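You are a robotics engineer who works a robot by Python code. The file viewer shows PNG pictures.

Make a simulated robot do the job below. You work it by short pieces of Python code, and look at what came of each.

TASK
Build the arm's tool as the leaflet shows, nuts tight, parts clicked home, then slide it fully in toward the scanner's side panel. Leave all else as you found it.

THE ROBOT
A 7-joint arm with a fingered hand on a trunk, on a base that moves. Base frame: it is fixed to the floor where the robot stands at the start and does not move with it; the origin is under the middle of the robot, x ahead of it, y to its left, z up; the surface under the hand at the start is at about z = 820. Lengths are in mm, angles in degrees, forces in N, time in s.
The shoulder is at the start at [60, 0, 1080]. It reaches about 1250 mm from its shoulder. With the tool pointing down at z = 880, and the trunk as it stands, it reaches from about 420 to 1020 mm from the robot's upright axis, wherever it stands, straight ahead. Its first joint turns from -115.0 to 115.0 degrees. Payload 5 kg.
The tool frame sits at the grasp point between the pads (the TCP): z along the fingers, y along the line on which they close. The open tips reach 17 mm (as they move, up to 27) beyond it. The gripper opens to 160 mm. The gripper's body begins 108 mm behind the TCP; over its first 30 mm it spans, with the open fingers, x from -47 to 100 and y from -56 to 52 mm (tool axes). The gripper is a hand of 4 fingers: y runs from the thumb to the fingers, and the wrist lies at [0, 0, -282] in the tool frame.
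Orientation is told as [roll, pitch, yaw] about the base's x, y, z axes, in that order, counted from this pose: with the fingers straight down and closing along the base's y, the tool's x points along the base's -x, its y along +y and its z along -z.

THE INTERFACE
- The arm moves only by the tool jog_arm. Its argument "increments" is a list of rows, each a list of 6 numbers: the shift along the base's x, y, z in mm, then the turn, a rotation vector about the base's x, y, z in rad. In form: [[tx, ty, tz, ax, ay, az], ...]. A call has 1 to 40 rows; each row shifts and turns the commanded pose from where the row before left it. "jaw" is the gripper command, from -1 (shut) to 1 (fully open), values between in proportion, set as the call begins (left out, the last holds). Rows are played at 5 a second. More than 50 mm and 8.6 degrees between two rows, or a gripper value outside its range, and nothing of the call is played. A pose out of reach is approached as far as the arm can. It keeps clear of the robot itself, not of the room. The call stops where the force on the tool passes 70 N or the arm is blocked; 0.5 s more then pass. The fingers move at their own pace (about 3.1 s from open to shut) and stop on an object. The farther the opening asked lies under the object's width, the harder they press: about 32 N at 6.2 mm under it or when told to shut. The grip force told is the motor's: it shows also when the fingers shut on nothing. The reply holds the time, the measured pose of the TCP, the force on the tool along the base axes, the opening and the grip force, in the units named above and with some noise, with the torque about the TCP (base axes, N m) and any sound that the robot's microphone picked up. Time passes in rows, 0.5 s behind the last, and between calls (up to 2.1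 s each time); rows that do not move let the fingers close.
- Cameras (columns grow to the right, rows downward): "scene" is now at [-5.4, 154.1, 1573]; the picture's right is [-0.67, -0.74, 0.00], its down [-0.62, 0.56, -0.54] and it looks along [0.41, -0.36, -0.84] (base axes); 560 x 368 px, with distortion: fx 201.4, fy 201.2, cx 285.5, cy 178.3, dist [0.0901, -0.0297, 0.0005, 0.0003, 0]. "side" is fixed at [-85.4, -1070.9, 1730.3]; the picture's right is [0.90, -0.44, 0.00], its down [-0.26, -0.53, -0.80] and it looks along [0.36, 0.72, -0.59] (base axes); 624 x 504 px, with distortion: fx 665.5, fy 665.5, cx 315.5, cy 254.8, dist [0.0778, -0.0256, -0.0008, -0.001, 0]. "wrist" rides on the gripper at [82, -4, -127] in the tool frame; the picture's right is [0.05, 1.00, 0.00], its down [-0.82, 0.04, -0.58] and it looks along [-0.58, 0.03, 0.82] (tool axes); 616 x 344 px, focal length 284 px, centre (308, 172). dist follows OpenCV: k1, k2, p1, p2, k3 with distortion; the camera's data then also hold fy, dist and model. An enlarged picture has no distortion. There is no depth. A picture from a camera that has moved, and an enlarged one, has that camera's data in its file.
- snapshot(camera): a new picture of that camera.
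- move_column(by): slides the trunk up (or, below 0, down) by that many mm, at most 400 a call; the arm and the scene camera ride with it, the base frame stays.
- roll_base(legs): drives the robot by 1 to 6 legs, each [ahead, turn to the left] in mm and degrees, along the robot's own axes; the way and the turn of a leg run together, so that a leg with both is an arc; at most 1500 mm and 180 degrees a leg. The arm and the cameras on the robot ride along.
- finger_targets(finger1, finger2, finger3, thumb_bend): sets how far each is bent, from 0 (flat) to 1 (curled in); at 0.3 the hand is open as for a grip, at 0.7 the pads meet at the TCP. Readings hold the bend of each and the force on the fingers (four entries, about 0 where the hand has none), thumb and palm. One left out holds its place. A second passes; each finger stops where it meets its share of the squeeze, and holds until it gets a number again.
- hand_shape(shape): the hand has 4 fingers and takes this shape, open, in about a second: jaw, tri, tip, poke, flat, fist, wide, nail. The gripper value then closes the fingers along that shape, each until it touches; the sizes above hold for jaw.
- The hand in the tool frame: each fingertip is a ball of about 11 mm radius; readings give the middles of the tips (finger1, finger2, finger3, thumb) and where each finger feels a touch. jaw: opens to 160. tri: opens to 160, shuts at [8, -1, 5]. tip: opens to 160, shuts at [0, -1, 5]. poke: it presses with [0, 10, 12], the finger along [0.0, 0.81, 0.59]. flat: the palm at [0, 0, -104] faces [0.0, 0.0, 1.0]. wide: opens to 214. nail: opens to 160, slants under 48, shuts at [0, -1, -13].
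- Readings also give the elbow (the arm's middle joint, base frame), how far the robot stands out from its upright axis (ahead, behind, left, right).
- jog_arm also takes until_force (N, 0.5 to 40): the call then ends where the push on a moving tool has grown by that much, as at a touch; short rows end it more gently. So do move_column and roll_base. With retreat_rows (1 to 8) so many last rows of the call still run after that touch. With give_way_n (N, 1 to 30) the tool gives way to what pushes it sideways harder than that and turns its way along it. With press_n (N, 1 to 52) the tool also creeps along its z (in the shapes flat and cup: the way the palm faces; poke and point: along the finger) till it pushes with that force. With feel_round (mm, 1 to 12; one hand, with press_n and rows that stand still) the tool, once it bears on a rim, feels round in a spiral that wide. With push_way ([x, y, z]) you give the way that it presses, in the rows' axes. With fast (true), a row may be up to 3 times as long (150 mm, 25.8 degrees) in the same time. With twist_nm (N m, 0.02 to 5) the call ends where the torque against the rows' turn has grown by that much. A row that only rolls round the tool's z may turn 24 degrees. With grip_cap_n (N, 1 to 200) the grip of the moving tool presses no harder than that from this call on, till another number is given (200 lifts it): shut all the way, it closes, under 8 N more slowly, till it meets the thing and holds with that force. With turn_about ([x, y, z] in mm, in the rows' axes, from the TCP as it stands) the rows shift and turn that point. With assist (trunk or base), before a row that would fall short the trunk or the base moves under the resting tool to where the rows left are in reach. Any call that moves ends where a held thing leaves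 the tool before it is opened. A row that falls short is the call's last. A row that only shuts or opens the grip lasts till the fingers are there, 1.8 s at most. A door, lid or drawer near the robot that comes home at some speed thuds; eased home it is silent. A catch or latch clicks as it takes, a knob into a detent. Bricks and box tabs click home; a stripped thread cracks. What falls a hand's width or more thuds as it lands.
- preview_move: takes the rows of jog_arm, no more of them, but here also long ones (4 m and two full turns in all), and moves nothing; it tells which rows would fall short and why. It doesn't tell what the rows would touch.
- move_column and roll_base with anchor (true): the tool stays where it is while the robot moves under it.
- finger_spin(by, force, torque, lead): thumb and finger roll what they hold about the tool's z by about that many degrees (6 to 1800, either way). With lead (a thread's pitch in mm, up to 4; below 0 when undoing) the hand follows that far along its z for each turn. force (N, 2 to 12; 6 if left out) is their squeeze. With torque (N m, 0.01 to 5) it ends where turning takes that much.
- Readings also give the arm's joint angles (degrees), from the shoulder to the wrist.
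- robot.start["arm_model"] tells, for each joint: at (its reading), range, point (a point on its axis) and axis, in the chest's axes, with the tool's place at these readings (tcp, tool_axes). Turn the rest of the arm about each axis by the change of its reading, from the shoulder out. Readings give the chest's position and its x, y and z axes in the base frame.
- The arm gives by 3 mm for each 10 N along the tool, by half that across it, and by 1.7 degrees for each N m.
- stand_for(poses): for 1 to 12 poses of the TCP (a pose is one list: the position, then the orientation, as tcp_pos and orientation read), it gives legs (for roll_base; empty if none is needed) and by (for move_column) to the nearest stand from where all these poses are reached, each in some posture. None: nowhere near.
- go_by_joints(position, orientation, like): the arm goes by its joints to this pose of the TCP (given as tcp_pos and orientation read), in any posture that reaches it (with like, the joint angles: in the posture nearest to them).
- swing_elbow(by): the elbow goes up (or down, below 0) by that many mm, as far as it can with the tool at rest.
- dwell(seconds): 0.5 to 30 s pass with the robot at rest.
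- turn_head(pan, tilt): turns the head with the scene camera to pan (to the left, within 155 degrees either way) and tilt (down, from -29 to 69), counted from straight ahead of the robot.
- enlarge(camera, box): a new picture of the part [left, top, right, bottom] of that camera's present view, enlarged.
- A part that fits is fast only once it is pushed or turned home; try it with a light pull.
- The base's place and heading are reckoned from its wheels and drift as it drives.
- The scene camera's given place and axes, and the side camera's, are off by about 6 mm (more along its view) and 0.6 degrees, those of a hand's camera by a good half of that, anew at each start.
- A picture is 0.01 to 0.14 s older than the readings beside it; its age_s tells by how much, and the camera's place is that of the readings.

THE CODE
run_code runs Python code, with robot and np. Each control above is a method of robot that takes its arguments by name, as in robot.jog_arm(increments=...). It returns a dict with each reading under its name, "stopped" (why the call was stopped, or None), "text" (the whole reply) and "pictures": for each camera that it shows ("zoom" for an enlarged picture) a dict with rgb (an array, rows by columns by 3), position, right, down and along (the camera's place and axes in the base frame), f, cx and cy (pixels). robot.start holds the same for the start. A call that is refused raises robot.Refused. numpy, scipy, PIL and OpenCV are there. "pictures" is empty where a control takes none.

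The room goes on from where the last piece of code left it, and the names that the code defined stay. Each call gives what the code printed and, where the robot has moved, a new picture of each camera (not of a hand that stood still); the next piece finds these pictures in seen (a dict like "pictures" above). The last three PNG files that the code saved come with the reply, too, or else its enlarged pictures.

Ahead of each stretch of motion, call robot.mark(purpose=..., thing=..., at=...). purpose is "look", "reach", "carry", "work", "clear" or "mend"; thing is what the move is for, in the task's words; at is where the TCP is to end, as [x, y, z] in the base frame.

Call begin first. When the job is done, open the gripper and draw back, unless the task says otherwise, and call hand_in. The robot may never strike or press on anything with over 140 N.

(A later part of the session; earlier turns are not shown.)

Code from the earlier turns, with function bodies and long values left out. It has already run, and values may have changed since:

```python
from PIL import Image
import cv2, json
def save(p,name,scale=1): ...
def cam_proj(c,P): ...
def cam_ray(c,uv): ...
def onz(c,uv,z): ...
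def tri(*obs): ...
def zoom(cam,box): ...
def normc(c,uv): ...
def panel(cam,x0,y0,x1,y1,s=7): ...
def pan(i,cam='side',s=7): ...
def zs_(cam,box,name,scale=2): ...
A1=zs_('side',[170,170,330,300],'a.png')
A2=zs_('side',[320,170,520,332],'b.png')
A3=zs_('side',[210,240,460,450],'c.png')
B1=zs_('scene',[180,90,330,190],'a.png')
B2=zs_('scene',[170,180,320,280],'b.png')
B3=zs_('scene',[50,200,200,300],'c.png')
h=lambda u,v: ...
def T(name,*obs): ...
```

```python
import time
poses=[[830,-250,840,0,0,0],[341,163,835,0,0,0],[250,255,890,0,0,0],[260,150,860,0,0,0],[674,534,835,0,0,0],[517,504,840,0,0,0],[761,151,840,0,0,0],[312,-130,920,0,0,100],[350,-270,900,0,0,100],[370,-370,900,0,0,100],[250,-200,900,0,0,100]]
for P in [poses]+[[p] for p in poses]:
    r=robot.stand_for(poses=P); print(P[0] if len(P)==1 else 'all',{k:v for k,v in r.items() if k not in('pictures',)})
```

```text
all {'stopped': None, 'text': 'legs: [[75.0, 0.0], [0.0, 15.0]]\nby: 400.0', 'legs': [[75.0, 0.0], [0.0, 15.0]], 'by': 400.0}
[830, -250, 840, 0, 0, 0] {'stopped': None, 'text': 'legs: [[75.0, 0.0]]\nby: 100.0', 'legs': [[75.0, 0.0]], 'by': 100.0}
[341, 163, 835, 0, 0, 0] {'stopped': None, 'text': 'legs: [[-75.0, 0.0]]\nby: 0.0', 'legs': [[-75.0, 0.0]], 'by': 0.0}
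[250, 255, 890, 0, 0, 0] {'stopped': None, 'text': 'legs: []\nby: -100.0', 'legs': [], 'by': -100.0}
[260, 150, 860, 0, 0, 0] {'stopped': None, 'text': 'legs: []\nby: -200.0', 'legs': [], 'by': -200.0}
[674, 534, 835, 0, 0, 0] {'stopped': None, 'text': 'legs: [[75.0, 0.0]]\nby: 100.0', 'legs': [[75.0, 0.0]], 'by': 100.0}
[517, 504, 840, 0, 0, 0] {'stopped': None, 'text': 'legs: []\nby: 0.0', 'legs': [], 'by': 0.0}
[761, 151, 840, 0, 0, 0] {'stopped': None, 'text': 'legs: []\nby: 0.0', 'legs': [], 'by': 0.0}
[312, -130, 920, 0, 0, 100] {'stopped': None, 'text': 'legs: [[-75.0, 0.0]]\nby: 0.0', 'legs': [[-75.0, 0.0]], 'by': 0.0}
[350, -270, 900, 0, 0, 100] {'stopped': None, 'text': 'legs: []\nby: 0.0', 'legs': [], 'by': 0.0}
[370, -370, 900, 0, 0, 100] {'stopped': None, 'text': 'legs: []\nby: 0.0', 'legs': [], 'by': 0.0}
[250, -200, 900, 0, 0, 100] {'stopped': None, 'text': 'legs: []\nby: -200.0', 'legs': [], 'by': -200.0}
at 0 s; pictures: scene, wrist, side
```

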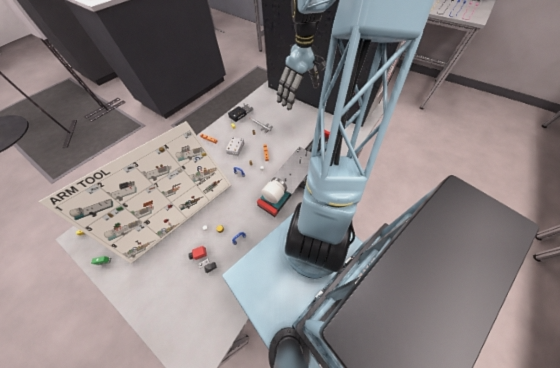

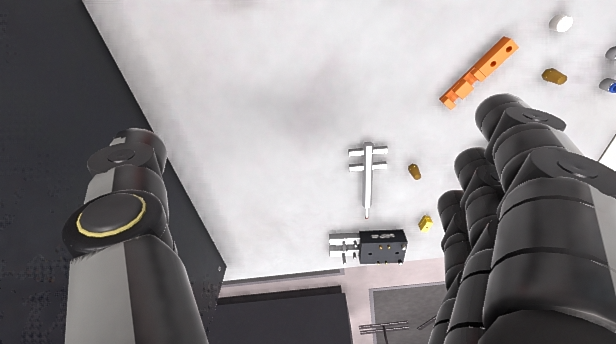

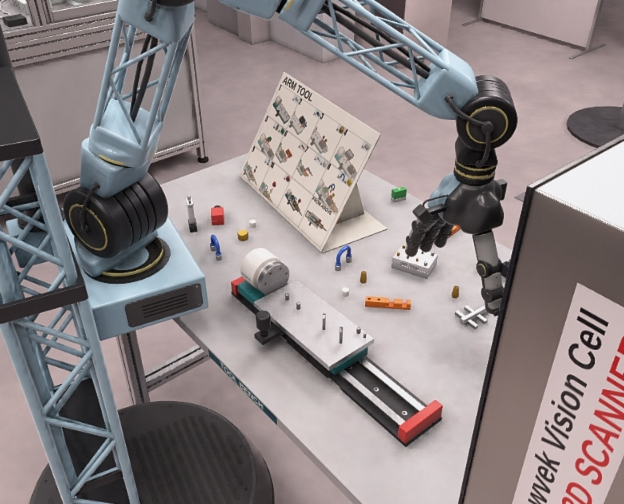

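```python
np.set_printoptions(precision=4,suppress=True)
for i in range(4):
    r=robot.snapshot(camera='wrist'); c=r['pictures']['wrist']; print({k:v for k,v in c.items() if k!='rgb'}); print([k for k in r.keys()])
W1=zs_('wrist',[310,200,440,273],'a.png')
W2=zs_('wrist',[320,130,480,220],'b.png')
W3=zs_('wrist',[420,5,616,115],'c.png')
print(r['text'])
```

```text
{'position': array([ 440.8, -403.7, 1183.8]), 'right': array([-0.052 ,  0.9987,  0.0002]), 'down': array([0.8153, 0.0423, 0.5774]), 'along': array([ 0.5767,  0.0302, -0.8164]), 'f': 284.3, 'cx': 308.0, 'cy': 172.0, 'age_s': 0.035}
['stopped', 'text', 'taken', 'pictures']
{'position': array([ 440.8, -403.7, 1183.8]), 'right': array([-0.052 ,  0.9987,  0.0002]), 'down': array([0.8153, 0.0423, 0.5774]), 'along': array([ 0.5767,  0.0302, -0.8164]), 'f': 284.3, 'cx': 308.0, 'cy': 172.0, 'age_s': 0.035}
['stopped', 'text', 'taken', 'pictures']
{'position': array([ 440.8, -403.7, 1183.8]), 'right': array([-0.052 ,  0.9987,  0.0002]), 'down': array([0.8153, 0.0423, 0.5774]), 'along': array([ 0.5767,  0.0302, -0.8164]), 'f': 284.3, 'cx': 308.0, 'cy': 172.0, 'age_s': 0.035}
['stopped', 'text', 'taken', 'pictures']
{'position': array([ 440.8, -403.7, 1183.8]), 'right': array([-0.052 ,  0.9987,  0.0002]), 'down': array([0.8153, 0.0423, 0.5774]), 'along': array([ 0.5767,  0.0302, -0.8164]), 'f': 284.3, 'cx': 308.0, 'cy': 172.0, 'age_s': 0.035}
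['stopped', 'text', 'taken', 'pictures']
taken
at 0 s; pictures: a.png, b.png, c.png
```

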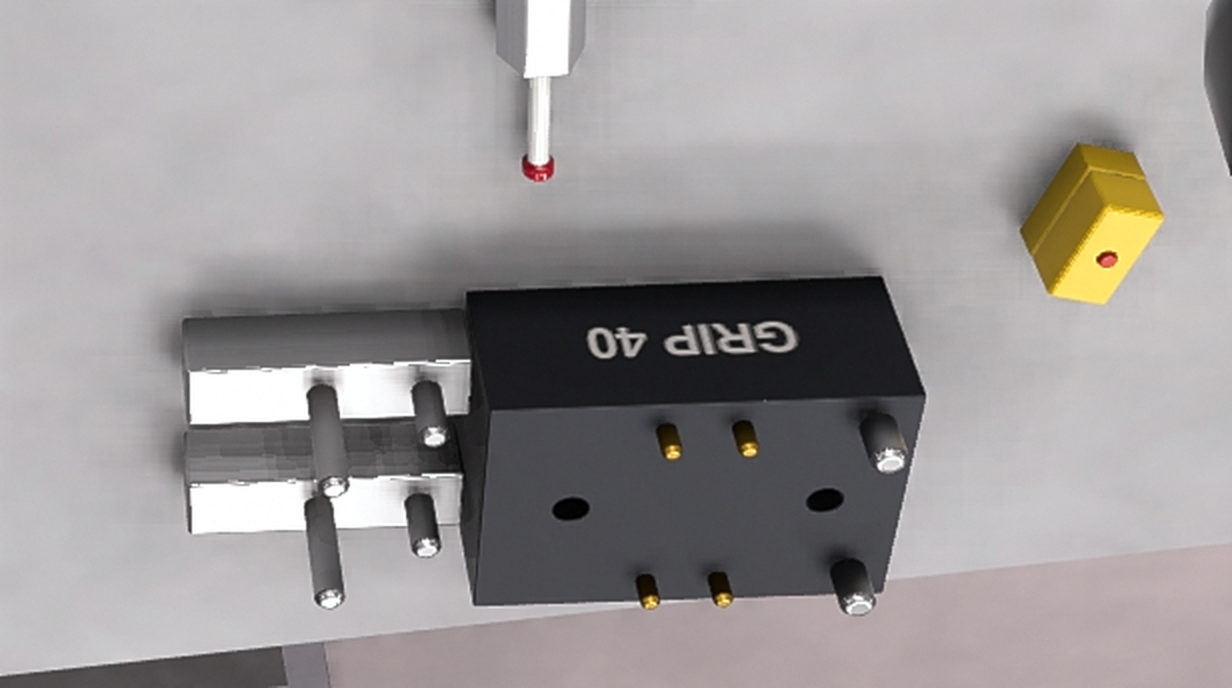

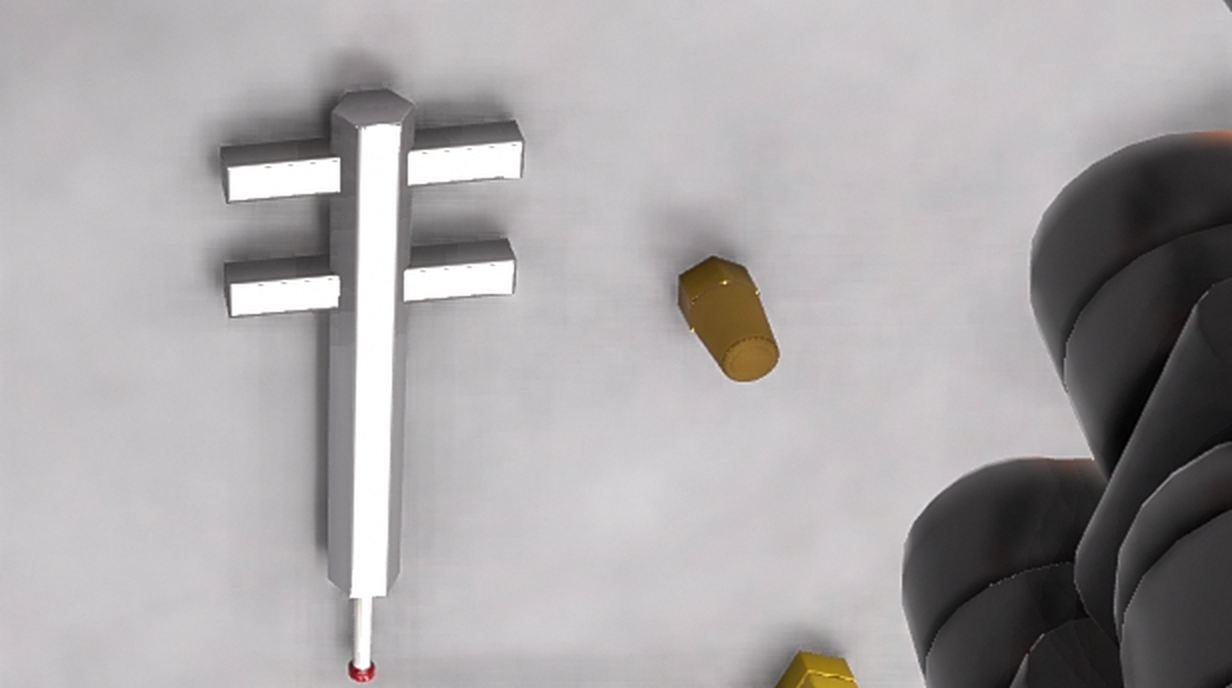

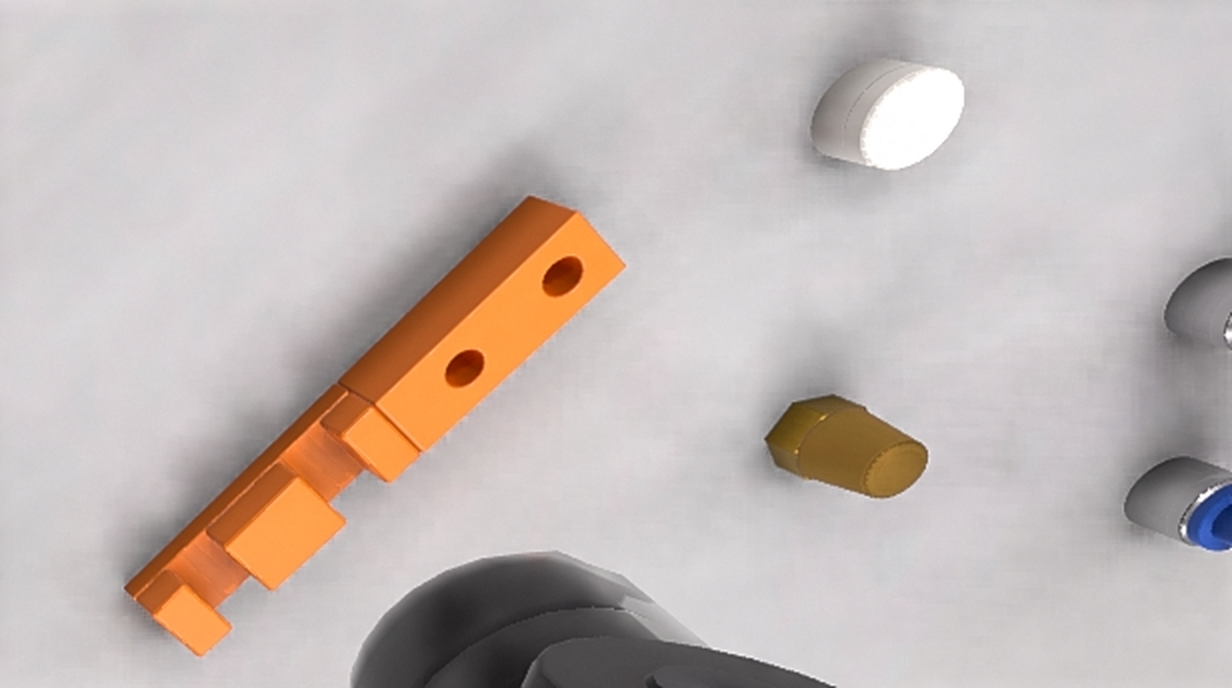

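```python
from scipy.spatial.transform import Rotation as Rot
from scipy.optimize import least_squares
np.set_printoptions(precision=2,suppress=True)
R0=np.diag([-1.,1,-1])
def Rof(o): return Rot.from_euler('xyz',o,degrees=True).as_matrix()@R0
def ori(R): return Rot.from_matrix(R@R0.T).as_euler('xyz',degrees=True)
AM=robot.start['arm_model']
def fk(q):
    R=np.eye(3);t=np.zeros(3);pts=[]
    for i in range(7):
        p=np.array(AM['point'][i]);a=np.array(AM['axis'][i]);a=a/np.linalg.norm(a)
        pts.append(R@p+t)
        Ri=Rot.from_rotvec(a*np.radians(q[i]-AM['at'][i])).as_matrix()
        t=t+R@(p-Ri@p); R=R@Ri
    return R@np.array(AM['tcp'])+t, R@np.array(AM['tool_axes']).T, np.array(pts)
st=robot.start
def prev(P,yaw,dx=0,dy=0,dz=0):
    p0=np.array(st['tcp_pos']); y0=st['orientation'][2]
    P=np.array(P,float)+[dx,dy,dz]
    mid=np.array([P[0],P[1],1100.])
    rows=[list(mid-p0)+[0,0,np.radians(yaw-y0)],list(P-mid)+[0,0,0]]
    r=robot.preview_move(increments=rows)
    return r
r=prev([830,-250,835],0,120); print({k:v for k,v in r.items() if k!='pictures'})
r=prev([260,150,860],0,120); print({k:v for k,v in r.items() if k!='pictures'})
```

```text
{'stopped': None, 'text': "would fall short: row 1, 2 (row 1: the arm would meet the robot's body; short by 182.0 mm and 0.0 degrees; another posture of the arm reaches the last pose; with assist the robot looks for a place from which the rows are in reach)\nfingertips at the last pose, as now bent (base frame): [[921.0, -159.0, 827.0], [951.0, -159.0, 827.0], [981.0, -159.0, 827.0], [951.0, -341.0, 830.0]]", 'would fall short': "row 1, 2 (row 1: the arm would meet the robot's body; short by 182.0 mm and 0.0 degrees; another posture of the arm reaches the last pose; with assist the robot looks for a place from which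 the rows are in reach)", 'fingertips at the last pose, as now bent (base frame)': [[921.0, -159.0, 827.0], [951.0, -159.0, 827.0], [981.0, -159.0, 827.0], [951.0, -341.0, 830.0]]}
{'stopped': None, 'text': 'every row is in reach\nfingertips at the last pose, as now bent (base frame): [[351.0, 241.0, 852.0], [381.0, 241.0, 852.0], [411.0, 241.0, 852.0], [381.0, 59.0, 855.0]]', 'every row is in reach': '', 'fingertips at the last pose, as now bent (base frame)': [[351.0, 241.0, 852.0], [381.0, 241.0, 852.0], [411.0, 241.0, 852.0], [381.0, 59.0, 855.0]]}
at 0 s; pictures: scene, wrist, side
```

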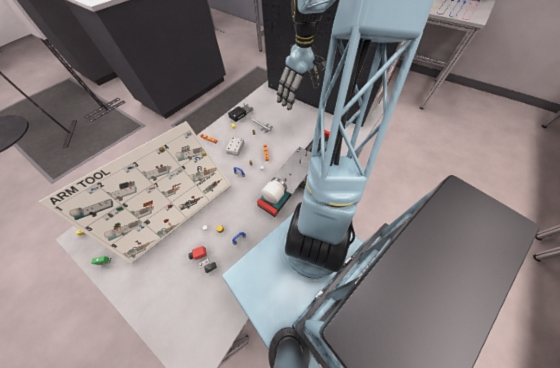

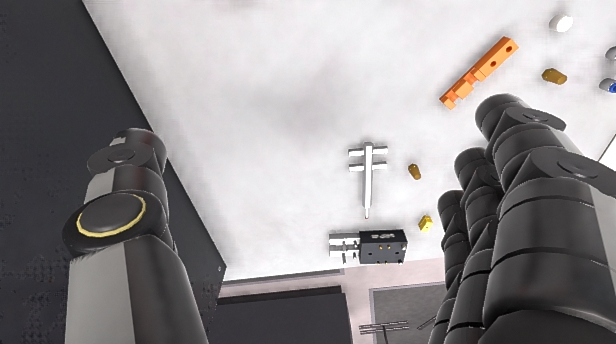

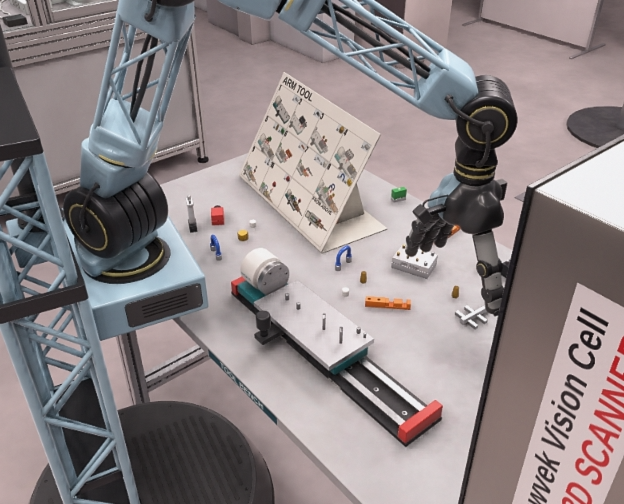

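```python
def prev(P,yaw,dx=0,dy=0,dz=0,hz=100):
    p0=np.array(st['tcp_pos']); y0=st['orientation'][2]
    P=np.array(P,float)+[dx,dy,dz]
    m0=np.array([650,P[1]*0.5,1000.])
    mid=P+[0,0,hz]
    rows=[list(m0-p0)+[0,0,np.radians(yaw-y0)],list(mid-m0)+[0,0,0],list(P-mid)+[0,0,0]]
    r=robot.preview_move(increments=rows)
    return r['text'].split('\n')[0][:170]
for dx in (0,60,100,140):
    print('dx',dx)
    for P,yaw in [([830,-245,835],-90),([674,534,830],0),([790,-42,830],0),([260,150,860],0),([260,150,860],-90),([250,255,890],-90),([250,255,890],0),([305,-100,920],-76),([305,-100,920],-166),([305,-100,920],14),([250,-200,900],-76)]:
        print(P,yaw,prev(P,yaw,dx))
```

```text
dx 0
[830, -245, 835] -90 would fall short: row 2, 3 (row 2: the arm would meet the robot's body; short by 69.0 mm and 0.0 degrees; another posture of the arm reaches the last pose; with assist th
[674, 534, 830] 0 would fall short: row 1, 2, 3 (row 1: the arm would meet the robot's body; short by 244.0 mm and 0.0 degrees; another posture of the arm reaches the last pose; with assis
[790, -42, 830] 0 would fall short: row 2, 3 (row 2: the arm would meet the robot's body; short by 157.0 mm and 0.0 degrees; another posture of the arm reaches the last pose; with assist t
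[260, 150, 860] 0 would fall short: row 1, 2, 3 (row 1: the arm would meet the robot's body; short by 86.0 mm and 0.0 degrees; the last pose is in reach with the trunk moved by -200.0 mm; 
[260, 150, 860] -90 would fall short: row 1, 2, 3 (row 1: the arm would meet the robot's body; short by 78.0 mm and 14.0 degrees; the last pose is in reach with the trunk moved by -200.0 mm;
[250, 255, 890] -90 would fall short: row 1, 2, 3 (row 1: the arm would meet the robot's body; short by 124.0 mm and 20.0 degrees; the last pose is in reach with the trunk moved by -100.0 mm
[250, 255, 890] 0 would fall short: row 1, 2, 3 (row 1: the arm would meet the robot's body; short by 124.0 mm and 0.0 degrees; the last pose is in reach with the trunk moved by -100.0 mm;
[305, -100, 920] -76 would fall short: row 2, 3 (row 2: joint 4 at its end (1 is at the shoulder); short by 16.0 mm and 0.0 degrees; the last pose is in reach with the trunk moved by -150.0 m
[305, -100, 920] -166 would fall short: row 2, 3 (row 2: the arm would meet the robot's body; short by 34.0 mm and 0.0 degrees; the last pose is in reach with the trunk moved by -150.0 mm; wit
[305, -100, 920] 14 would fall short: row 2, 3 (row 2: joint 4 at its end (1 is at the shoulder); short by 19.0 mm and 0.0 degrees; the last pose is in reach with the trunk moved by -150.0 m
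[250, -200, 900] -76 would fall short: row 2, 3 (row 2: joint 2, 4 at its end (1 is at the shoulder); short by 32.0 mm and 0.0 degrees; the last pose is in reach with the trunk moved by -200.
dx 60
[830, -245, 835] -90 would fall short: row 2, 3 (row 2: the arm would meet the robot's body; short by 150.0 mm and 0.0 degrees; another posture of the arm reaches the last pose; with assist t
[674, 534, 830] 0 would fall short: row 1, 2, 3 (row 1: the arm would meet the robot's body; short by 244.0 mm and 0.0 degrees; another posture of the arm reaches the last pose; with assis
[790, -42, 830] 0 would fall short: row 2, 3 (row 2: the arm would meet the robot's body; short by 212.0 mm and 0.0 degrees; another posture of the arm reaches the last pose; with assist t
[260, 150, 860] 0 would fall short: row 1, 2, 3 (row 1: the arm would meet the robot's body; short by 86.0 mm and 0.0 degrees; the last pose is in reach with the trunk moved by -150.0 mm; 
[260, 150, 860] -90 would fall short: row 1, 2, 3 (row 1: the arm would meet the robot's body; short by 78.0 mm and 14.0 degrees; the last pose is in reach with the trunk moved by -150.0 mm;
[250, 255, 890] -90 would fall short: row 1, 2, 3 (row 1: the arm would meet the robot's body; short by 124.0 mm and 20.0 degrees; another posture of the arm reaches the last pose; with assi
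[250, 255, 890] 0 would fall short: row 1, 2, 3 (row 1: the arm would meet the robot's body; short by 124.0 mm and 0.0 degrees; another posture of the arm reaches the last pose; with assis
[305, -100, 920] -76 would fall short: row 3 (row 3: joint 4 at its end (1 is at the shoulder); short by 26.0 mm and 0.0 degrees; the last pose is in reach with the trunk moved by -50.0 mm; w
[305, -100, 920] -166 would fall short: row 3 (row 3: joint 4 at its end (1 is at the shoulder); short by 36.0 mm and 0.0 degrees; the last pose is in reach with the trunk moved by -50.0 mm; w
[305, -100, 920] 14 would fall short: row 3 (row 3: joint 4 at its end (1 is at the shoulder); short by 31.0 mm and 0.0 degrees; the last pose is in reach with the trunk moved by -50.0 mm; w
[250, -200, 900] -76 would fall short: row 3 (row 3: joint 4 at its end (1 is at the shoulder); short by 51.0 mm and 0.0 degrees; the last pose is in reach with the trunk moved by -150.0 mm; 
dx 100
[830, -245, 835] -90 would fall short: row 2, 3 (row 2: the arm would meet the robot's body; short by 201.0 mm and 0.0 degrees; another posture of the arm reaches the last pose; with assist t
[674, 534, 830] 0 would fall short: row 1, 2, 3 (row 1: the arm would meet the robot's body; short by 244.0 mm and 0.0 degrees; another posture of the arm reaches the last pose; with assis
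[790, -42, 830] 0 would fall short: row 2, 3 (row 2: the arm would meet the robot's body; short by 250.0 mm and 0.0 degrees; another posture of the arm reaches the last pose; with assist t
[260, 150, 860] 0 would fall short: row 1, 2, 3 (row 1: the arm would meet the robot's body; short by 86.0 mm and 0.0 degrees; the last pose is in reach with the trunk moved by -100.0 mm; 
[260, 150, 860] -90 would fall short: row 1, 2, 3 (row 1: the arm would meet the robot's body; short by 78.0 mm and 14.0 degrees; the last pose is in reach with the trunk moved by -100.0 mm;
[250, 255, 890] -90 would fall short: row 1, 2, 3 (row 1: the arm would meet the robot's body; short by 124.0 mm and 20.0 degrees; another posture of the arm reaches the last pose; with assi
[250, 255, 890] 0 would fall short: row 1, 2, 3 (row 1: the arm would meet the robot's body; short by 124.0 mm and 0.0 degrees; another posture of the arm reaches the last pose; with assis
[305, -100, 920] -76 every row is in reach
[305, -100, 920] -166 every row is in reach
[305, -100, 920] 14 every row is in reach
[250, -200, 900] -76 every row is in reach
dx 140
[830, -245, 835] -90 would fall short: row 2, 3 (row 2: the arm would meet the robot's body; short by 237.0 mm and 0.0 degrees; another posture of the arm reaches the last pose; with assist t
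[674, 534, 830] 0 would fall short: row 1, 2, 3 (row 1: the arm would meet the robot's body; short by 244.0 mm and 0.0 degrees; another posture of the arm reaches the last pose; with assis
[790, -42, 830] 0 would fall short: row 2, 3 (row 2: the arm would meet the robot's body; short by 289.0 mm and 0.0 degrees; another posture of the arm reaches the last pose; with assist t
[260, 150, 860] 0 would fall short: row 1, 2, 3 (row 1: the arm would meet the robot's body; short by 86.0 mm and 0.0 degrees; another posture of the arm reaches the last pose; with assist
[260, 150, 860] -90 would fall short: row 1, 2, 3 (row 1: the arm would meet the robot's body; short by 78.0 mm and 14.0 degrees; another posture of the arm reaches the last pose; with assis
[250, 255, 890] -90 would fall short: row 1, 2, 3 (row 1: the arm would meet the robot's body; short by 124.0 mm and 20.0 degrees; another posture of the arm reaches the last pose; with assi
[250, 255, 890] 0 would fall short: row 1, 2, 3 (row 1: the arm would meet the robot's body; short by 124.0 mm and 0.0 degrees; another posture of the arm reaches the last pose; with assis
[305, -100, 920] -76 every row is in reach
[305, -100, 920] -166 every row is in reach
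[305, -100, 920] 14 every row is in reach
[250, -200, 900] -76 every row is in reach
at 0 s; pictures: scene, wrist, side
```

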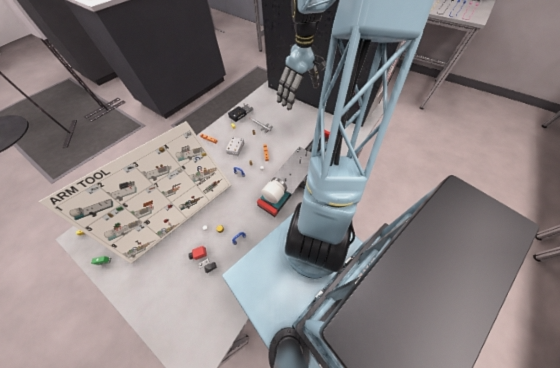

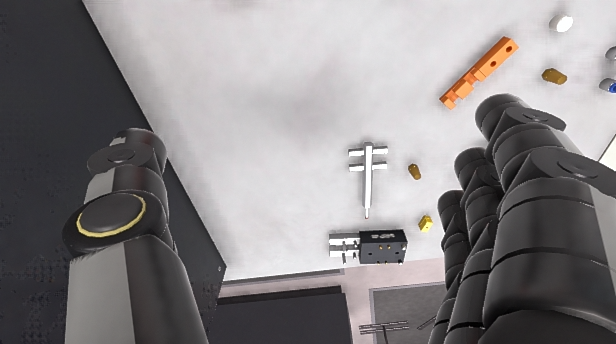

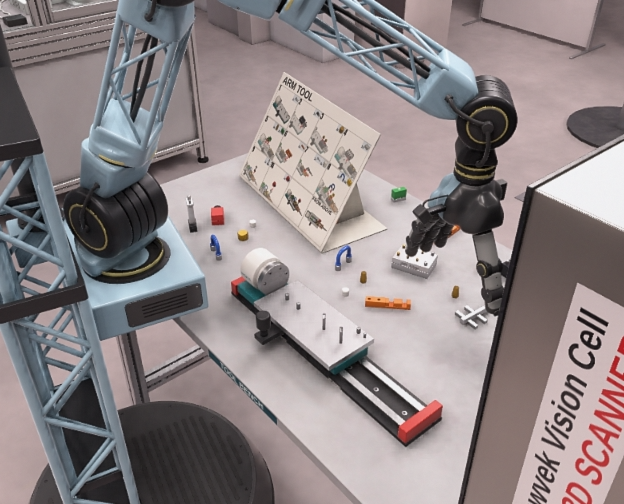

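```python
def prevline(P,yaw=0,n=20):
    p0=np.array(st['tcp_pos']); P=np.array(P,float)
    rows=[list((P-p0)/n)+[0,0,np.radians(yaw)/n]]*n
    r=robot.preview_move(increments=rows)
    return r['text'].split('\n')[0][:330]
for P in [[830,-245,900],[830,-245,1000],[930,-245,900],[700,-500,900],[620,0,1000],[620,200,1000],[620,200,1150],[790,-42,900],[500,300,1150],[450,160,900]]:
    print(P,prevline(P))
r=robot.stand_for(poses=[[830,-245,900,0,0,0]]);print(r['text'])
r=robot.stand_for(poses=[[830,0,900,0,0,0]]);print(r['text'])
r=robot.stand_for(poses=[[950,0,900,0,0,0]]);print(r['text'])
```

```text
[830, -245, 900] would fall short: row 18, 19, 20 (row 18: the arm would meet the robot's body; short by 8.0 mm and 0.0 degrees; another posture of the arm reaches the last pose; with assist the robot looks for a place from which the rows are in reach)
[830, -245, 1000] would fall short: row 18, 19, 20 (row 18: the arm would meet the robot's body; short by 16.0 mm and 0.0 degrees; another posture of the arm reaches the last pose; with assist the robot looks for a place from which the rows are in reach)
[930, -245, 900] would fall short: row 14, 15, 16, 17, 18, 19, 20 (row 14: the arm would meet the robot's body; short by 10.0 mm and 0.0 degrees; another posture of the arm reaches the last pose; with assist the robot looks for a place from which the rows are in reach)
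[700, -500, 900] every row is in reach
[620, 0, 1000] every row is in reach
[620, 200, 1000] would fall short: row 15, 16, 17, 18, 19, 20 (row 15: the arm would meet the robot's body; short by 18.0 mm and 0.0 degrees; another posture of the arm reaches the last pose; with assist the robot looks for a place from which the rows are in reach)
[620, 200, 1150] would fall short: row 16, 17, 18, 19, 20 (row 16: the arm would meet the robot's body; short by 21.0 mm and 0.0 degrees; another posture of the arm reaches the last pose; with assist the robot looks for a place from which the rows are in reach)
[790, -42, 900] would fall short: row 16, 17, 18, 19, 20 (row 16: the arm would meet the robot's body; short by 23.0 mm and 0.0 degrees; another posture of the arm reaches the last pose; with assist the robot looks for a place from which the rows are in reach)
[500, 300, 1150] every row is in reach
[450, 160, 900] would fall short: row 18, 19, 20 (row 18: the arm would meet the robot's body; short by 30.0 mm and 0.0 degrees; another posture of the arm reaches the last pose; with assist the robot looks for a place from which the rows are in reach)
legs: [[75.0, 0.0]]
by: 100.0
legs: []
by: 0.0
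legs: [[0.0, -56.3], [270.4, 0.0], [0.0, 56.3]]
by: 100.0
at 0 s; pictures: scene, wrist, side
```

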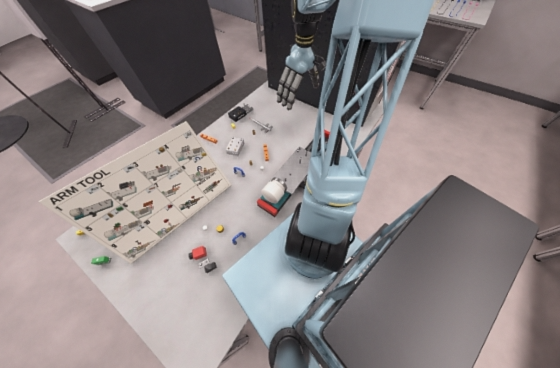

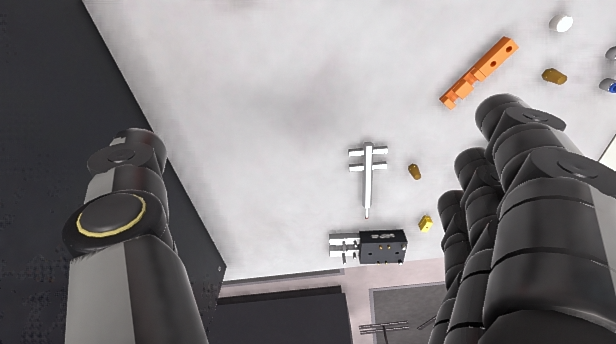

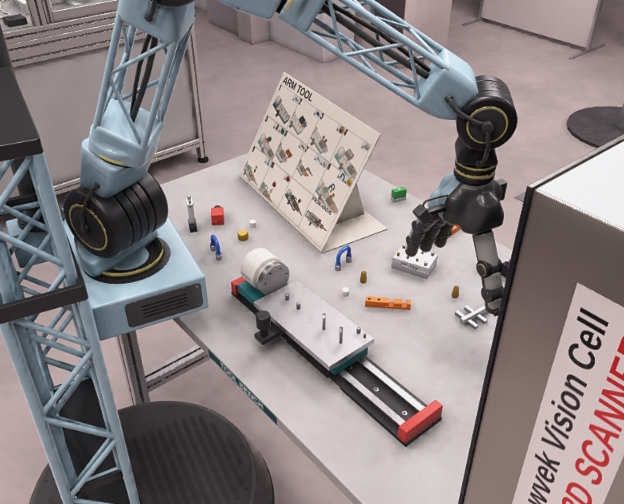

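```python
def jac(q):
    p,R,_=fk(q); J=np.zeros((6,7))
    for i in range(7):
        d=np.array(q,float); d[i]+=0.01
        p2,R2,_=fk(d); J[:3,i]=(p2-p)/0.01; J[3:,i]=Rot.from_matrix(R2@R.T).as_rotvec()*300/0.01
    return J
def ik(q,P,R,it=6):
    q=np.array(q,float)
    for k in range(it):
        p,Rq,_=fk(q); e=np.r_[P-p,Rot.from_matrix(R@Rq.T).as_rotvec()*300]
        q=q+np.linalg.pinv(jac(q))@e
    return q
ch=np.array(st['chest position'])
def sim(P,upto,n=20):
    q=np.array(AM['at']); p0=np.array(st['tcp_pos'])
    for i in range(1,upto+1):
        q=ik(q,p0+(np.array(P)-p0)*i/n-ch,R0,3)
    return q
for P,u in [([830,-245,900],18),([830,-245,1000],18),([930,-245,900],14),([620,200,1000],15),([620,200,1150],16),([790,-42,900],16),([450,160,900],18)]:
    print('fail',P,sim(P,u))
for P in [[700,-500,900],[620,0,1000],[500,300,1150]]:
    print('ok',P,sim(P,20))
z=zs_('side',[0,0,320,340],'a.png')
```

```text
fail [830, -245, 900] [ 32.79  45.26  21.8   79.58 -17.99  58.58 -97.45]
fail [830, -245, 1000] [ 33.63  40.93  23.72  75.66 -16.65  66.8  -98.55]
fail [930, -245, 900] [  34.19   45.66   22.13   74.47  -17.56   63.18 -100.19]
fail [620, 200, 1000] [ 26.34  15.83  36.47 116.37 -11.97  51.4  -73.39]
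fail [620, 200, 1150] [ 28.77  10.14  41.73 107.09  -7.39  65.48 -74.41]
fail [790, -42, 900] [ 27.49  34.91  24.73  97.33 -17.76  51.68 -85.57]
fail [450, 160, 900] [ 21.83  12.56  39.4  137.79 -14.55  33.3  -60.87]
ok [700, -500, 900] [  49.2    48.92   19.47   73.94  -16.87   59.92 -117.47]
ok [620, 0, 1000] [ 28.05  18.83  33.15 114.02 -13.16  50.79 -77.93]
ok [500, 300, 1150] [ 19.    10.11  59.4  107.39  -9.39  67.7  -46.41]
at 0 s; pictures: a.png
```

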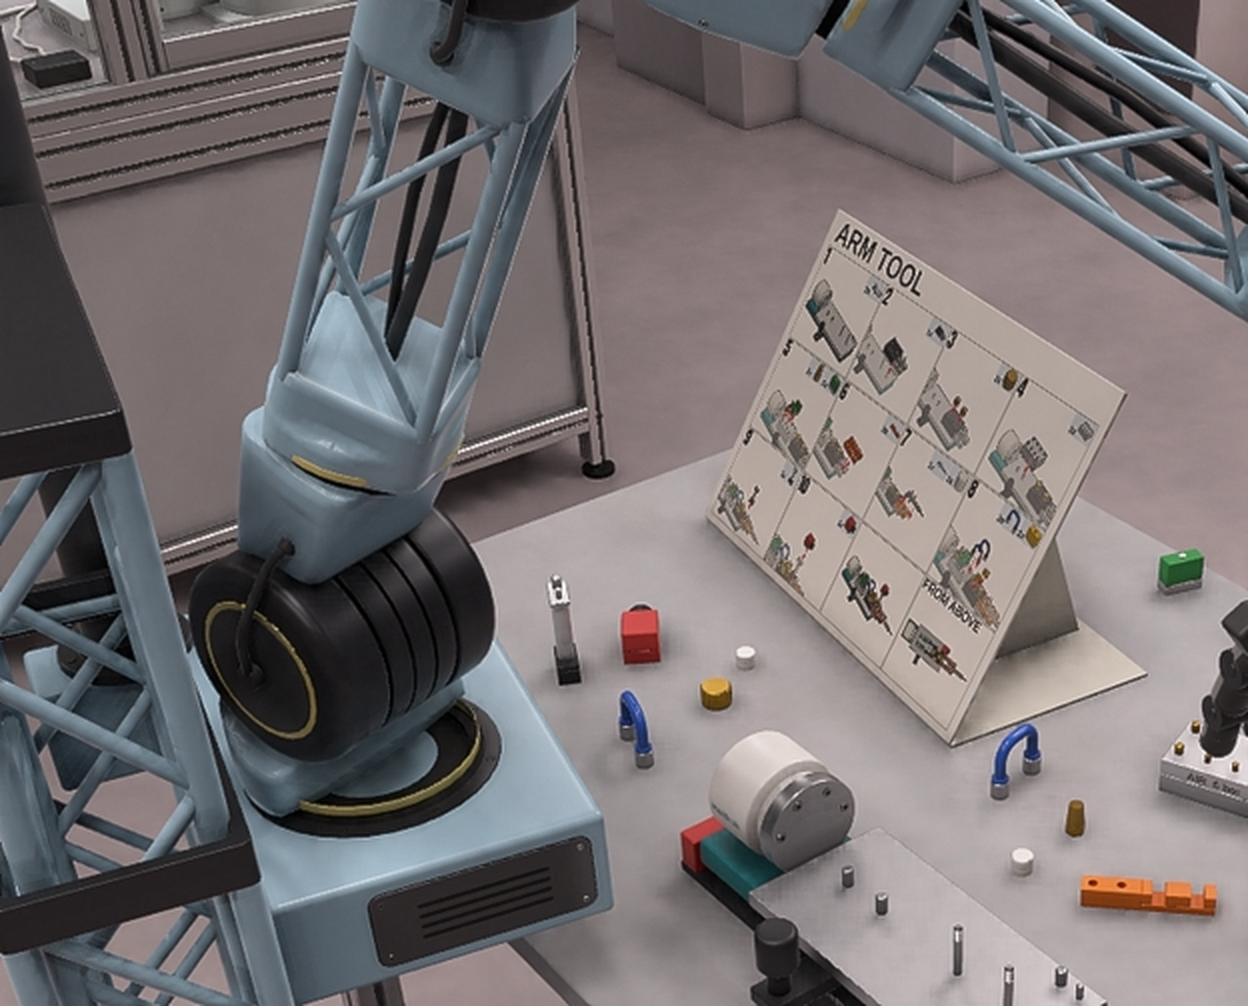

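```python
def prevpath(W,yaws=None,step=90):
    p=np.array(robot_state['tcp_pos']); rows=[]; idx=[]; y=robot_state['orientation'][2]
    for i,w in enumerate(W):
        w=np.array(w,float); n=max(1,int(np.ceil(np.linalg.norm(w-p)/step)))
        dy=0 if yaws is None else yaws[i]-y
        rows+=[list((w-p)/n)+[0,0,np.radians(dy)/n]]*n; p=w; y+=dy; idx.append(len(rows))
    r=robot.preview_move(increments=rows)
    t=r['text'].split('\n')[0]
    return idx,t[:230]
robot_state=st
for W in [[[500,300,1150],[400,500,1150]],[[500,300,1150],[400,500,1150],[674,534,1000]],[[500,300,1150],[900,0,1000]],[[500,300,1150],[300,500,1150],[100,600,1150]],[[450,0,1200],[900,0,1000]],[[450,0,1300],[450,300,1300],[900,0,1000]],[[650,-650,1000]],[[720,-650,950]],[[850,-450,950]],[[880,-450,900]],[[830,-350,900]],[[830,-300,900]]]:
    print(W,prevpath(W,step=60))
```

```text
[[500, 300, 1150], [400, 500, 1150]] ([12, 16], "would fall short: row 16 (row 16: the arm would meet the robot's body; short by 41.0 mm and 0.0 degrees; another posture of the arm reaches the last pose; with assist the robot looks for a place from which the rows are in reach)")
[[500, 300, 1150], [400, 500, 1150], [674, 534, 1000]] ([12, 16, 22], "would fall short: row 16, 17, 18, 19, 20, 21, 22 (row 16: the arm would meet the robot's body; short by 41.0 mm and 0.0 degrees; another posture of the arm reaches the last pose; with assist the robot looks for a place from which ")
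[[500, 300, 1150], [900, 0, 1000]] ([12, 21], 'would fall short: row 15, 16, 17, 18, 19, 20, 21 (row 15: joint 1, 2 at its end (1 is at the shoulder); short by 56.0 mm and 0.0 degrees; another posture of the arm reaches the last pose; with assist the robot looks for a place fr')
[[500, 300, 1150], [300, 500, 1150], [100, 600, 1150]] ([12, 17, 21], "would fall short: row 16, 17, 18, 19, 20, 21 (row 16: the arm would meet the robot's body; short by 36.0 mm and 0.0 degrees; another posture of the arm reaches the last pose; with assist the robot looks for a place from which the ")
[[450, 0, 1200], [900, 0, 1000]] ([8, 17], "would fall short: row 13, 14, 15, 16, 17 (row 13: the arm would meet the robot's body; short by 56.0 mm and 0.0 degrees; another posture of the arm reaches the last pose; with assist the robot looks for a place from which the rows")
[[450, 0, 1300], [450, 300, 1300], [900, 0, 1000]] ([8, 13, 24], 'would fall short: row 18, 19, 20, 21, 22, 23, 24 (row 18: joint 1, 2 at its end (1 is at the shoulder); short by 54.0 mm and 0.0 degrees; another posture of the arm reaches the last pose; with assist the robot looks for a place fr')
[[650, -650, 1000]] ([5], 'every row is in reach')
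[[720, -650, 950]] ([6], 'every row is in reach')
[[850, -450, 950]] ([6], "would fall short: row 6 (row 6: the arm would meet the robot's body; short by 48.0 mm and 0.0 degrees; another posture of the arm reaches the last pose; with assist the robot looks for a place from which the rows are in reach)")
[[880, -450, 900]] ([7], "would fall short: row 6, 7 (row 6: the arm would meet the robot's body; short by 19.0 mm and 0.0 degrees; another posture of the arm reaches the last pose; with assist the robot looks for a place from which the rows are in reach)")
[[830, -350, 900]] ([6], "would fall short: row 6 (row 6: the arm would meet the robot's body; short by 20.0 mm and 0.0 degrees; another posture of the arm reaches the last pose; with assist the robot looks for a place from which the rows are in reach)")
[[830, -300, 900]] ([6], "would fall short: row 6 (row 6: the arm would meet the robot's body; short by 29.0 mm and 0.0 degrees; another posture of the arm reaches the last pose; with assist the robot looks for a place from which the rows are in reach)")
at 0 s; pictures: scene, wrist, side
```

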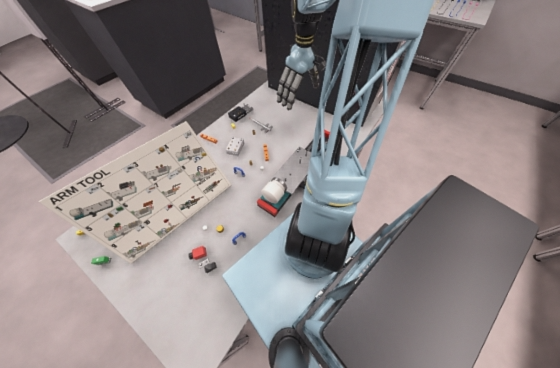

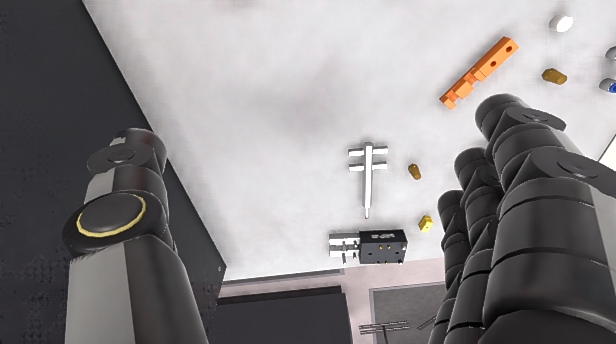

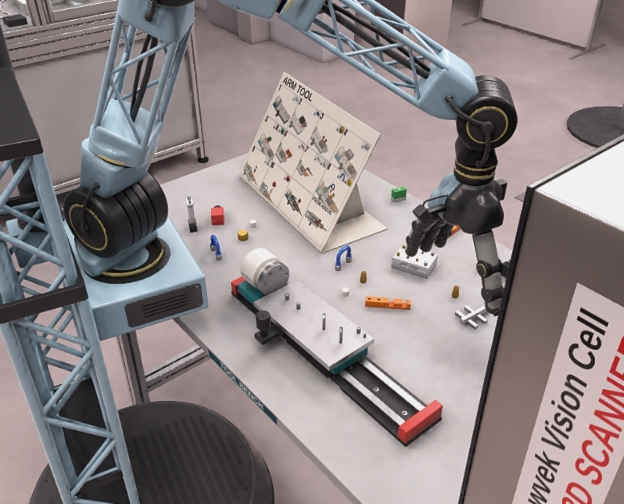

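```python
for q4 in (2,10,20,30,40):
    p,R,pts=fk([0,80,0,q4,0,90,0]); print(q4,np.linalg.norm(pts[5]-pts[1]))
p0=np.array(st['tcp_pos'])
for D in (955,):
  for az in range(-90,91,6):
    a=np.radians(az); P=np.array([59.4+D*np.cos(a),D*np.sin(a),830])
    yaw=np.clip(az-90,-150,0)
    r=robot.preview_move(increments=[list(P-p0)+[0,0,np.radians(yaw)]])
    t=r['text'].split('\n')[0]
    print(D,az,t[25:230])
```

```text
2 961.3984009033201
10 963.9191910733969
20 960.4774096756187
30 949.7375086779084
40 931.781628528874
955 -90 
955 -84 
955 -78 
955 -72 
955 -66 
955 -60 
955 -54 
955 -48 
955 -42 row 1: the arm would meet the robot's body; short by 17.0 mm and 5.0 degrees; another posture of the arm reaches the last pose; with assist the robot looks for a place from which the rows are in reach)
955 -36 row 1: the arm would meet the robot's body; short by 46.0 mm and 14.0 degrees; another posture of the arm reaches the last pose; with assist the robot looks for a place from which the rows are in reach)
955 -30 row 1: the arm would meet the robot's body; short by 94.0 mm and 26.0 degrees; another posture of the arm reaches the last pose; with assist the robot looks for a place from which the rows are in reach)
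955 -24 row 1: the arm would meet the robot's body; short by 134.0 mm and 32.0 degrees; another posture of the arm reaches the last pose; with assist the robot looks for a place from which the rows are in reach)
955 -18 row 1: the arm would meet the robot's body; short by 187.0 mm and 39.0 degrees; another posture of the arm reaches the last pose; with assist the robot looks for a place from which the rows are in reach)
955 -12 row 1: the arm would meet the robot's body; short by 229.0 mm and 42.0 degrees; another posture of the arm reaches the last pose; with assist the robot looks for a place from which the rows are in reach)
955 -6 row 1: the arm would meet the robot's body; short by 280.0 mm and 44.0 degrees; another posture of the arm reaches the last pose; with assist the robot looks for a place from which the rows are in reach)
955 0 row 1: the arm would meet the robot's body; short by 335.0 mm and 45.0 degrees; another posture of the arm reaches the last pose; with assist the robot looks for a place from which the rows are in reach)
955 6 row 1: the arm would meet the robot's body; short by 388.0 mm and 44.0 degrees; another posture of the arm reaches the last pose; with assist the robot looks for a place from which the rows are in reach)
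955 12 row 1: the arm would meet the robot's body; short by 445.0 mm and 44.0 degrees; another posture of the arm reaches the last pose; with assist the robot looks for a place from which the rows are in reach)
955 18 row 1: the arm would meet the robot's body; short by 487.0 mm and 41.0 degrees; another posture of the arm reaches the last pose; with assist the robot looks for a place from which the rows are in reach)
955 24 row 1: the arm would meet the robot's body; short by 541.0 mm and 39.0 degrees; another posture of the arm reaches the last pose; with assist the robot looks for a place from which the rows are in reach)
955 30 row 1: the arm would meet the robot's body; short by 586.0 mm and 36.0 degrees; another posture of the arm reaches the last pose; with assist the robot looks for a place from which the rows are in reach)
955 36 row 1: the arm would meet the robot's body; short by 628.0 mm and 33.0 degrees; another posture of the arm reaches the last pose; with assist the robot looks for a place from which the rows are in reach)
955 42 row 1: the arm would meet the robot's body; short by 669.0 mm and 29.0 degrees; another posture of the arm reaches the last pose; with assist the robot looks for a place from which the rows are in reach)
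955 48 row 1: the arm would meet the robot's body; short by 708.0 mm and 26.0 degrees; another posture of the arm reaches the last pose; with assist the robot looks for a place from which the rows are in reach)
955 54 row 1: the arm would meet the robot's body; short by 750.0 mm and 22.0 degrees; another posture of the arm reaches the last pose; with assist the robot looks for a place from which the rows are in reach)
955 60 row 1: the arm would meet the robot's body; short by 774.0 mm and 19.0 degrees; another posture of the arm reaches the last pose; with assist the robot looks for a place from which the rows are in reach)
955 66 row 1: the arm would meet the robot's body; short by 797.0 mm and 15.0 degrees; another posture of the arm reaches the last pose; with assist the robot looks for a place from which the rows are in reach)
955 72 row 1: the arm would meet the robot's body; short by 818.0 mm and 11.0 degrees; another posture of the arm reaches the last pose; with assist the robot looks for a place from which the rows are in reach)
955 78 row 1: the arm would meet the robot's body; short by 737.0 mm and 6.0 degrees; another posture of the arm reaches the last pose; with assist the robot looks for a place from which the rows are in reach)
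955 84 row 1: the arm would meet the robot's body; short by 684.0 mm and 3.0 degrees; another posture of the arm reaches the last pose; with assist the robot looks for a place from which the rows are in reach)
955 90 row 1: joint 4 at its end (1 is at the shoulder); short by 938.0 mm and 0.0 degrees; another posture of the arm reaches the last pose; with assist the robot looks for a place from which the rows are in rea
at 0 s; pictures: scene, wrist, side
```

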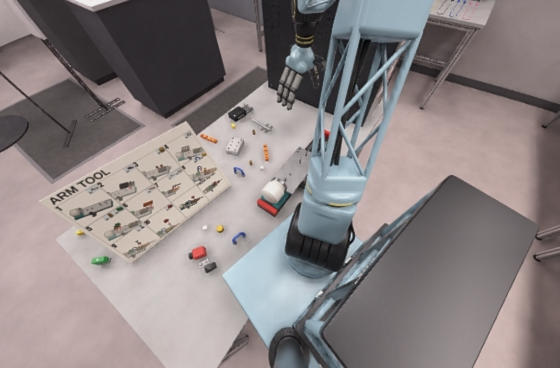

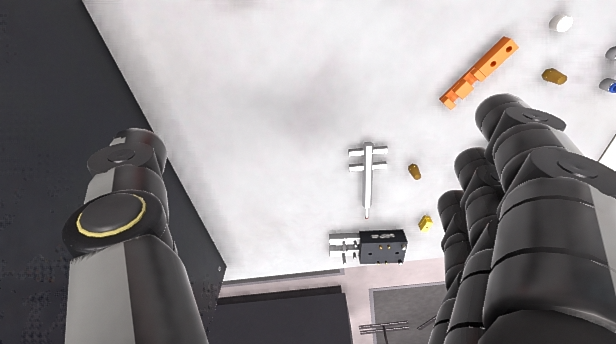

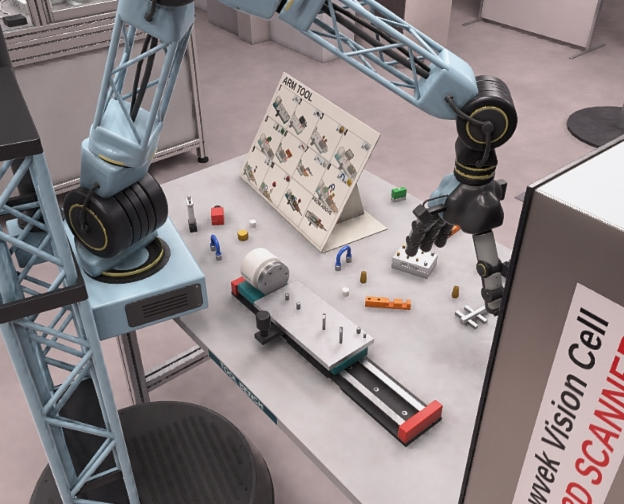

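```python
import pickle,os
LOG=[]
def show(r,keys=('clock','tcp_pos','orientation','force','torque','gripper_width','grip_force','finger forces','fingertips','joint angles')):
    global cur
    cur=r; LOG.append({k:v for k,v in r.items() if k!='pictures'})
    std={'text','pictures','stopped','clock','tcp_pos','orientation','force','torque','gripper_width','grip_force','shape','bend','finger forces','fingertips','joint angles','elbow','trunk travel left (down, up)','robot x, y, heading','stands out','chest position','chest axes','head pan, tilt'}
    print(' | '.join(f"{k}: {r[k]}" for k in keys if k in r))
    if r.get('stopped'): print('STOPPED:',r['stopped'])
    ex={k:v for k,v in r.items() if k not in std}
    if ex: print('  extra:',ex)
    return r
robot.mark(purpose='reach',thing='black gripper body (stand back so the plate and all parts are in reach)',at=[392,-400,1057])
r=show(robot.roll_base(legs=[[-130,0]])); print(r['text'])
```

```text
clock: 1.5 | tcp_pos: [389.7, -399.8, 1055.5] | orientation: [0.0, -0.1, -0.1] | force: [-0.6, -0.5, 0.3] | torque: [0.01, 0.0, 0.0] | gripper_width: 160.3 | grip_force: 0.1 | finger forces: [0.0, 0.0, 0.0, 0.0, 0.0, 0.1] | fingertips: [[30.4, 90.3, 7.2], [0.4, 90.4, 6.6], [-30.3, 90.5, 6.8], [0.4, -91.6, 3.8]] | joint angles: [60.0, 19.3, 23.7, 103.5, -8.9, 59.1, -122.9]
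clock: 1.5
tcp_pos: [389.7, -399.8, 1055.5]
orientation: [0.0, -0.1, -0.1]
force: [-0.6, -0.5, 0.3]
torque: [0.01, 0.0, 0.0]
gripper_width: 160.3
grip_force: 0.1
shape: jaw
bend: [0.3, 0.3, 0.3, 0.3]
finger forces: [0.0, 0.0, 0.0, 0.0, 0.0, 0.1]
fingertips: [[30.4, 90.3, 7.2], [0.4, 90.4, 6.6], [-30.3, 90.5, 6.8], [0.4, -91.6, 3.8]]
joint angles: [60.0, 19.3, 23.7, 103.5, -8.9, 59.1, -122.9]
elbow: [46.0, -168.8, 1537.5]
trunk travel left (down, up): [-435.0, 555.0]
robot x, y, heading: [-131.0, 1.2, 0.1]
stands out: [588.0, 310.0, 350.0, 507.0]
chest position: [-133.1, 0.5, 1080.6]
chest axes: [[1.0, -0.0015, 0.0004], [0.0015, 1.0, 0.0001], [-0.0004, -0.0001, 1.0]]
head pan, tilt: [-41.9, 57.0]
at 1 s; pictures: scene, wrist, side
```

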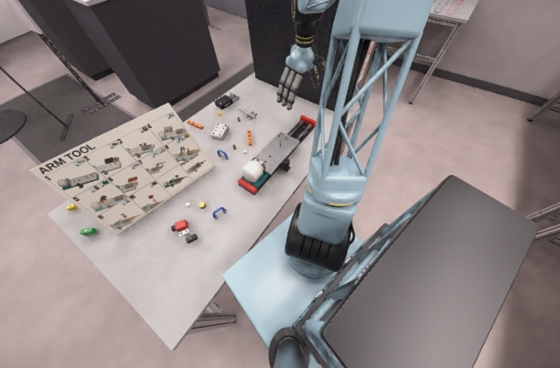

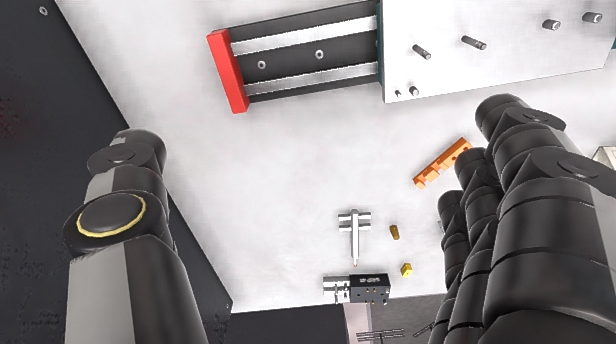

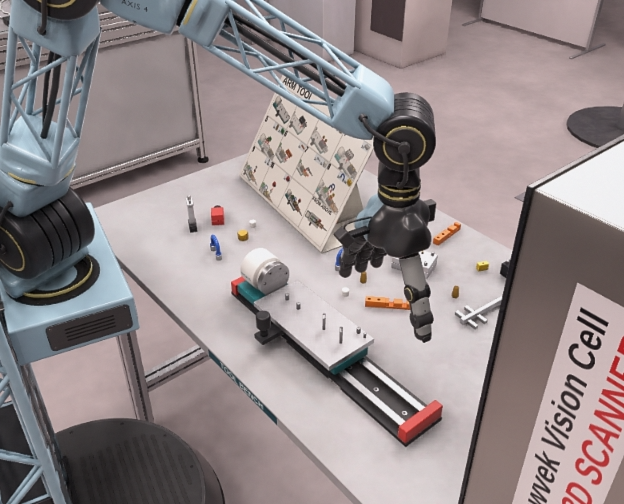

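```python
from PIL import ImageDraw
SIZE={'wrist':(616,344),'side':(624,504),'scene':(560,368)}
V={}
def grab(name,cam,box=None,s=6):
    """sharp undistorted mosaic of part of a camera's view"""
    W,H=SIZE[cam]
    if box is None: box=[0,0,W,H]
    l,t,r,b=[int(round(x)) for x in box]; l=max(l,0);t=max(t,0);r=min(r,W);b=min(b,H)
    c=robot.snapshot(camera=cam)['pictures'][cam]
    tw,th=int(W/s),int(H/s)
    def nrm(u,v):
        o,d=cam_ray(c,(u,v)); R=np.array([c['right'],c['down'],c['along']]); q=np.linalg.solve(R.T,d); return q[:2]/q[2]
    cn=np.array([nrm(l,t),nrm(r,t),nrm(r,b),nrm(l,b)]); F=c['f']*s
    lo=cn.min(0);hi=cn.max(0)
    w,hh=int((hi[0]-lo[0])*F),int((hi[1]-lo[1])*F)
    out=np.zeros((hh,w,3),np.uint8); cx,cy=-lo[0]*F,-lo[1]*F
    nx=max(1,int(np.ceil((r-l-tw)/(tw-6)))+1); ny=max(1,int(np.ceil((b-t-th)/(th-6)))+1)
    for y in np.linspace(t,max(t,b-th),ny):
        for x in np.linspace(l,max(l,r-tw),nx):
            x0=int(min(x,W-tw));y0=int(min(y,H-th))
            z=zoom(cam,[x0,y0,x0+tw,y0+th]); k=F/z['f']
            M=np.array([[k,0,(0.5-z['cx'])*k+cx-0.5],[0,k,(0.5-z['cy'])*k+cy-0.5]])
            im=cv2.warpAffine(z['rgb'],M,(w,hh),flags=cv2.INTER_CUBIC,borderMode=cv2.BORDER_REPLICATE)
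            m=np.zeros(z['rgb'].shape[:2],np.uint8); m[2:-2,2:-2]=1
            m=cv2.warpAffine(m,M,(w,hh),flags=cv2.INTER_NEAREST)>0
            out[m]=im[m]
    v=dict(name=name,cam=cam,rgb=out,f=F,cx=cx,cy=cy,position=np.array(z['position']),right=np.array(z['right']),down=np.array(z['down']),along=np.array(z['along']),tcp=np.array(cur['tcp_pos']),ori=np.array(cur['orientation']),chest=np.array(cur['chest position']))
    V[name]=v; return v
t0=time.time()
grab('w1','wrist',[190,0,616,320]); print(time.time()-t0)
grab('s0','side',[170,170,530,460]); print(time.time()-t0)
grab('c1','scene',[50,85,330,250]); print(time.time()-t0)
for k in V: print(k,V[k]['rgb'].shape)
Image.fromarray(V['w1']['rgb'][0:700,1100:2556]).save('a.png')
Image.fromarray(V['w1']['rgb'][750:1920,700:1800]).save('b.png')
Image.fromarray(V['c1']['rgb']).save('c.png')
```

```text
65.0667564868927
99.59158039093018
116.52119398117065
w1 (1920, 2556, 3)
s0 (1724, 2144, 3)
c1 (973, 1588, 3)
at 1 s; pictures: a.png, b.png, c.png
```

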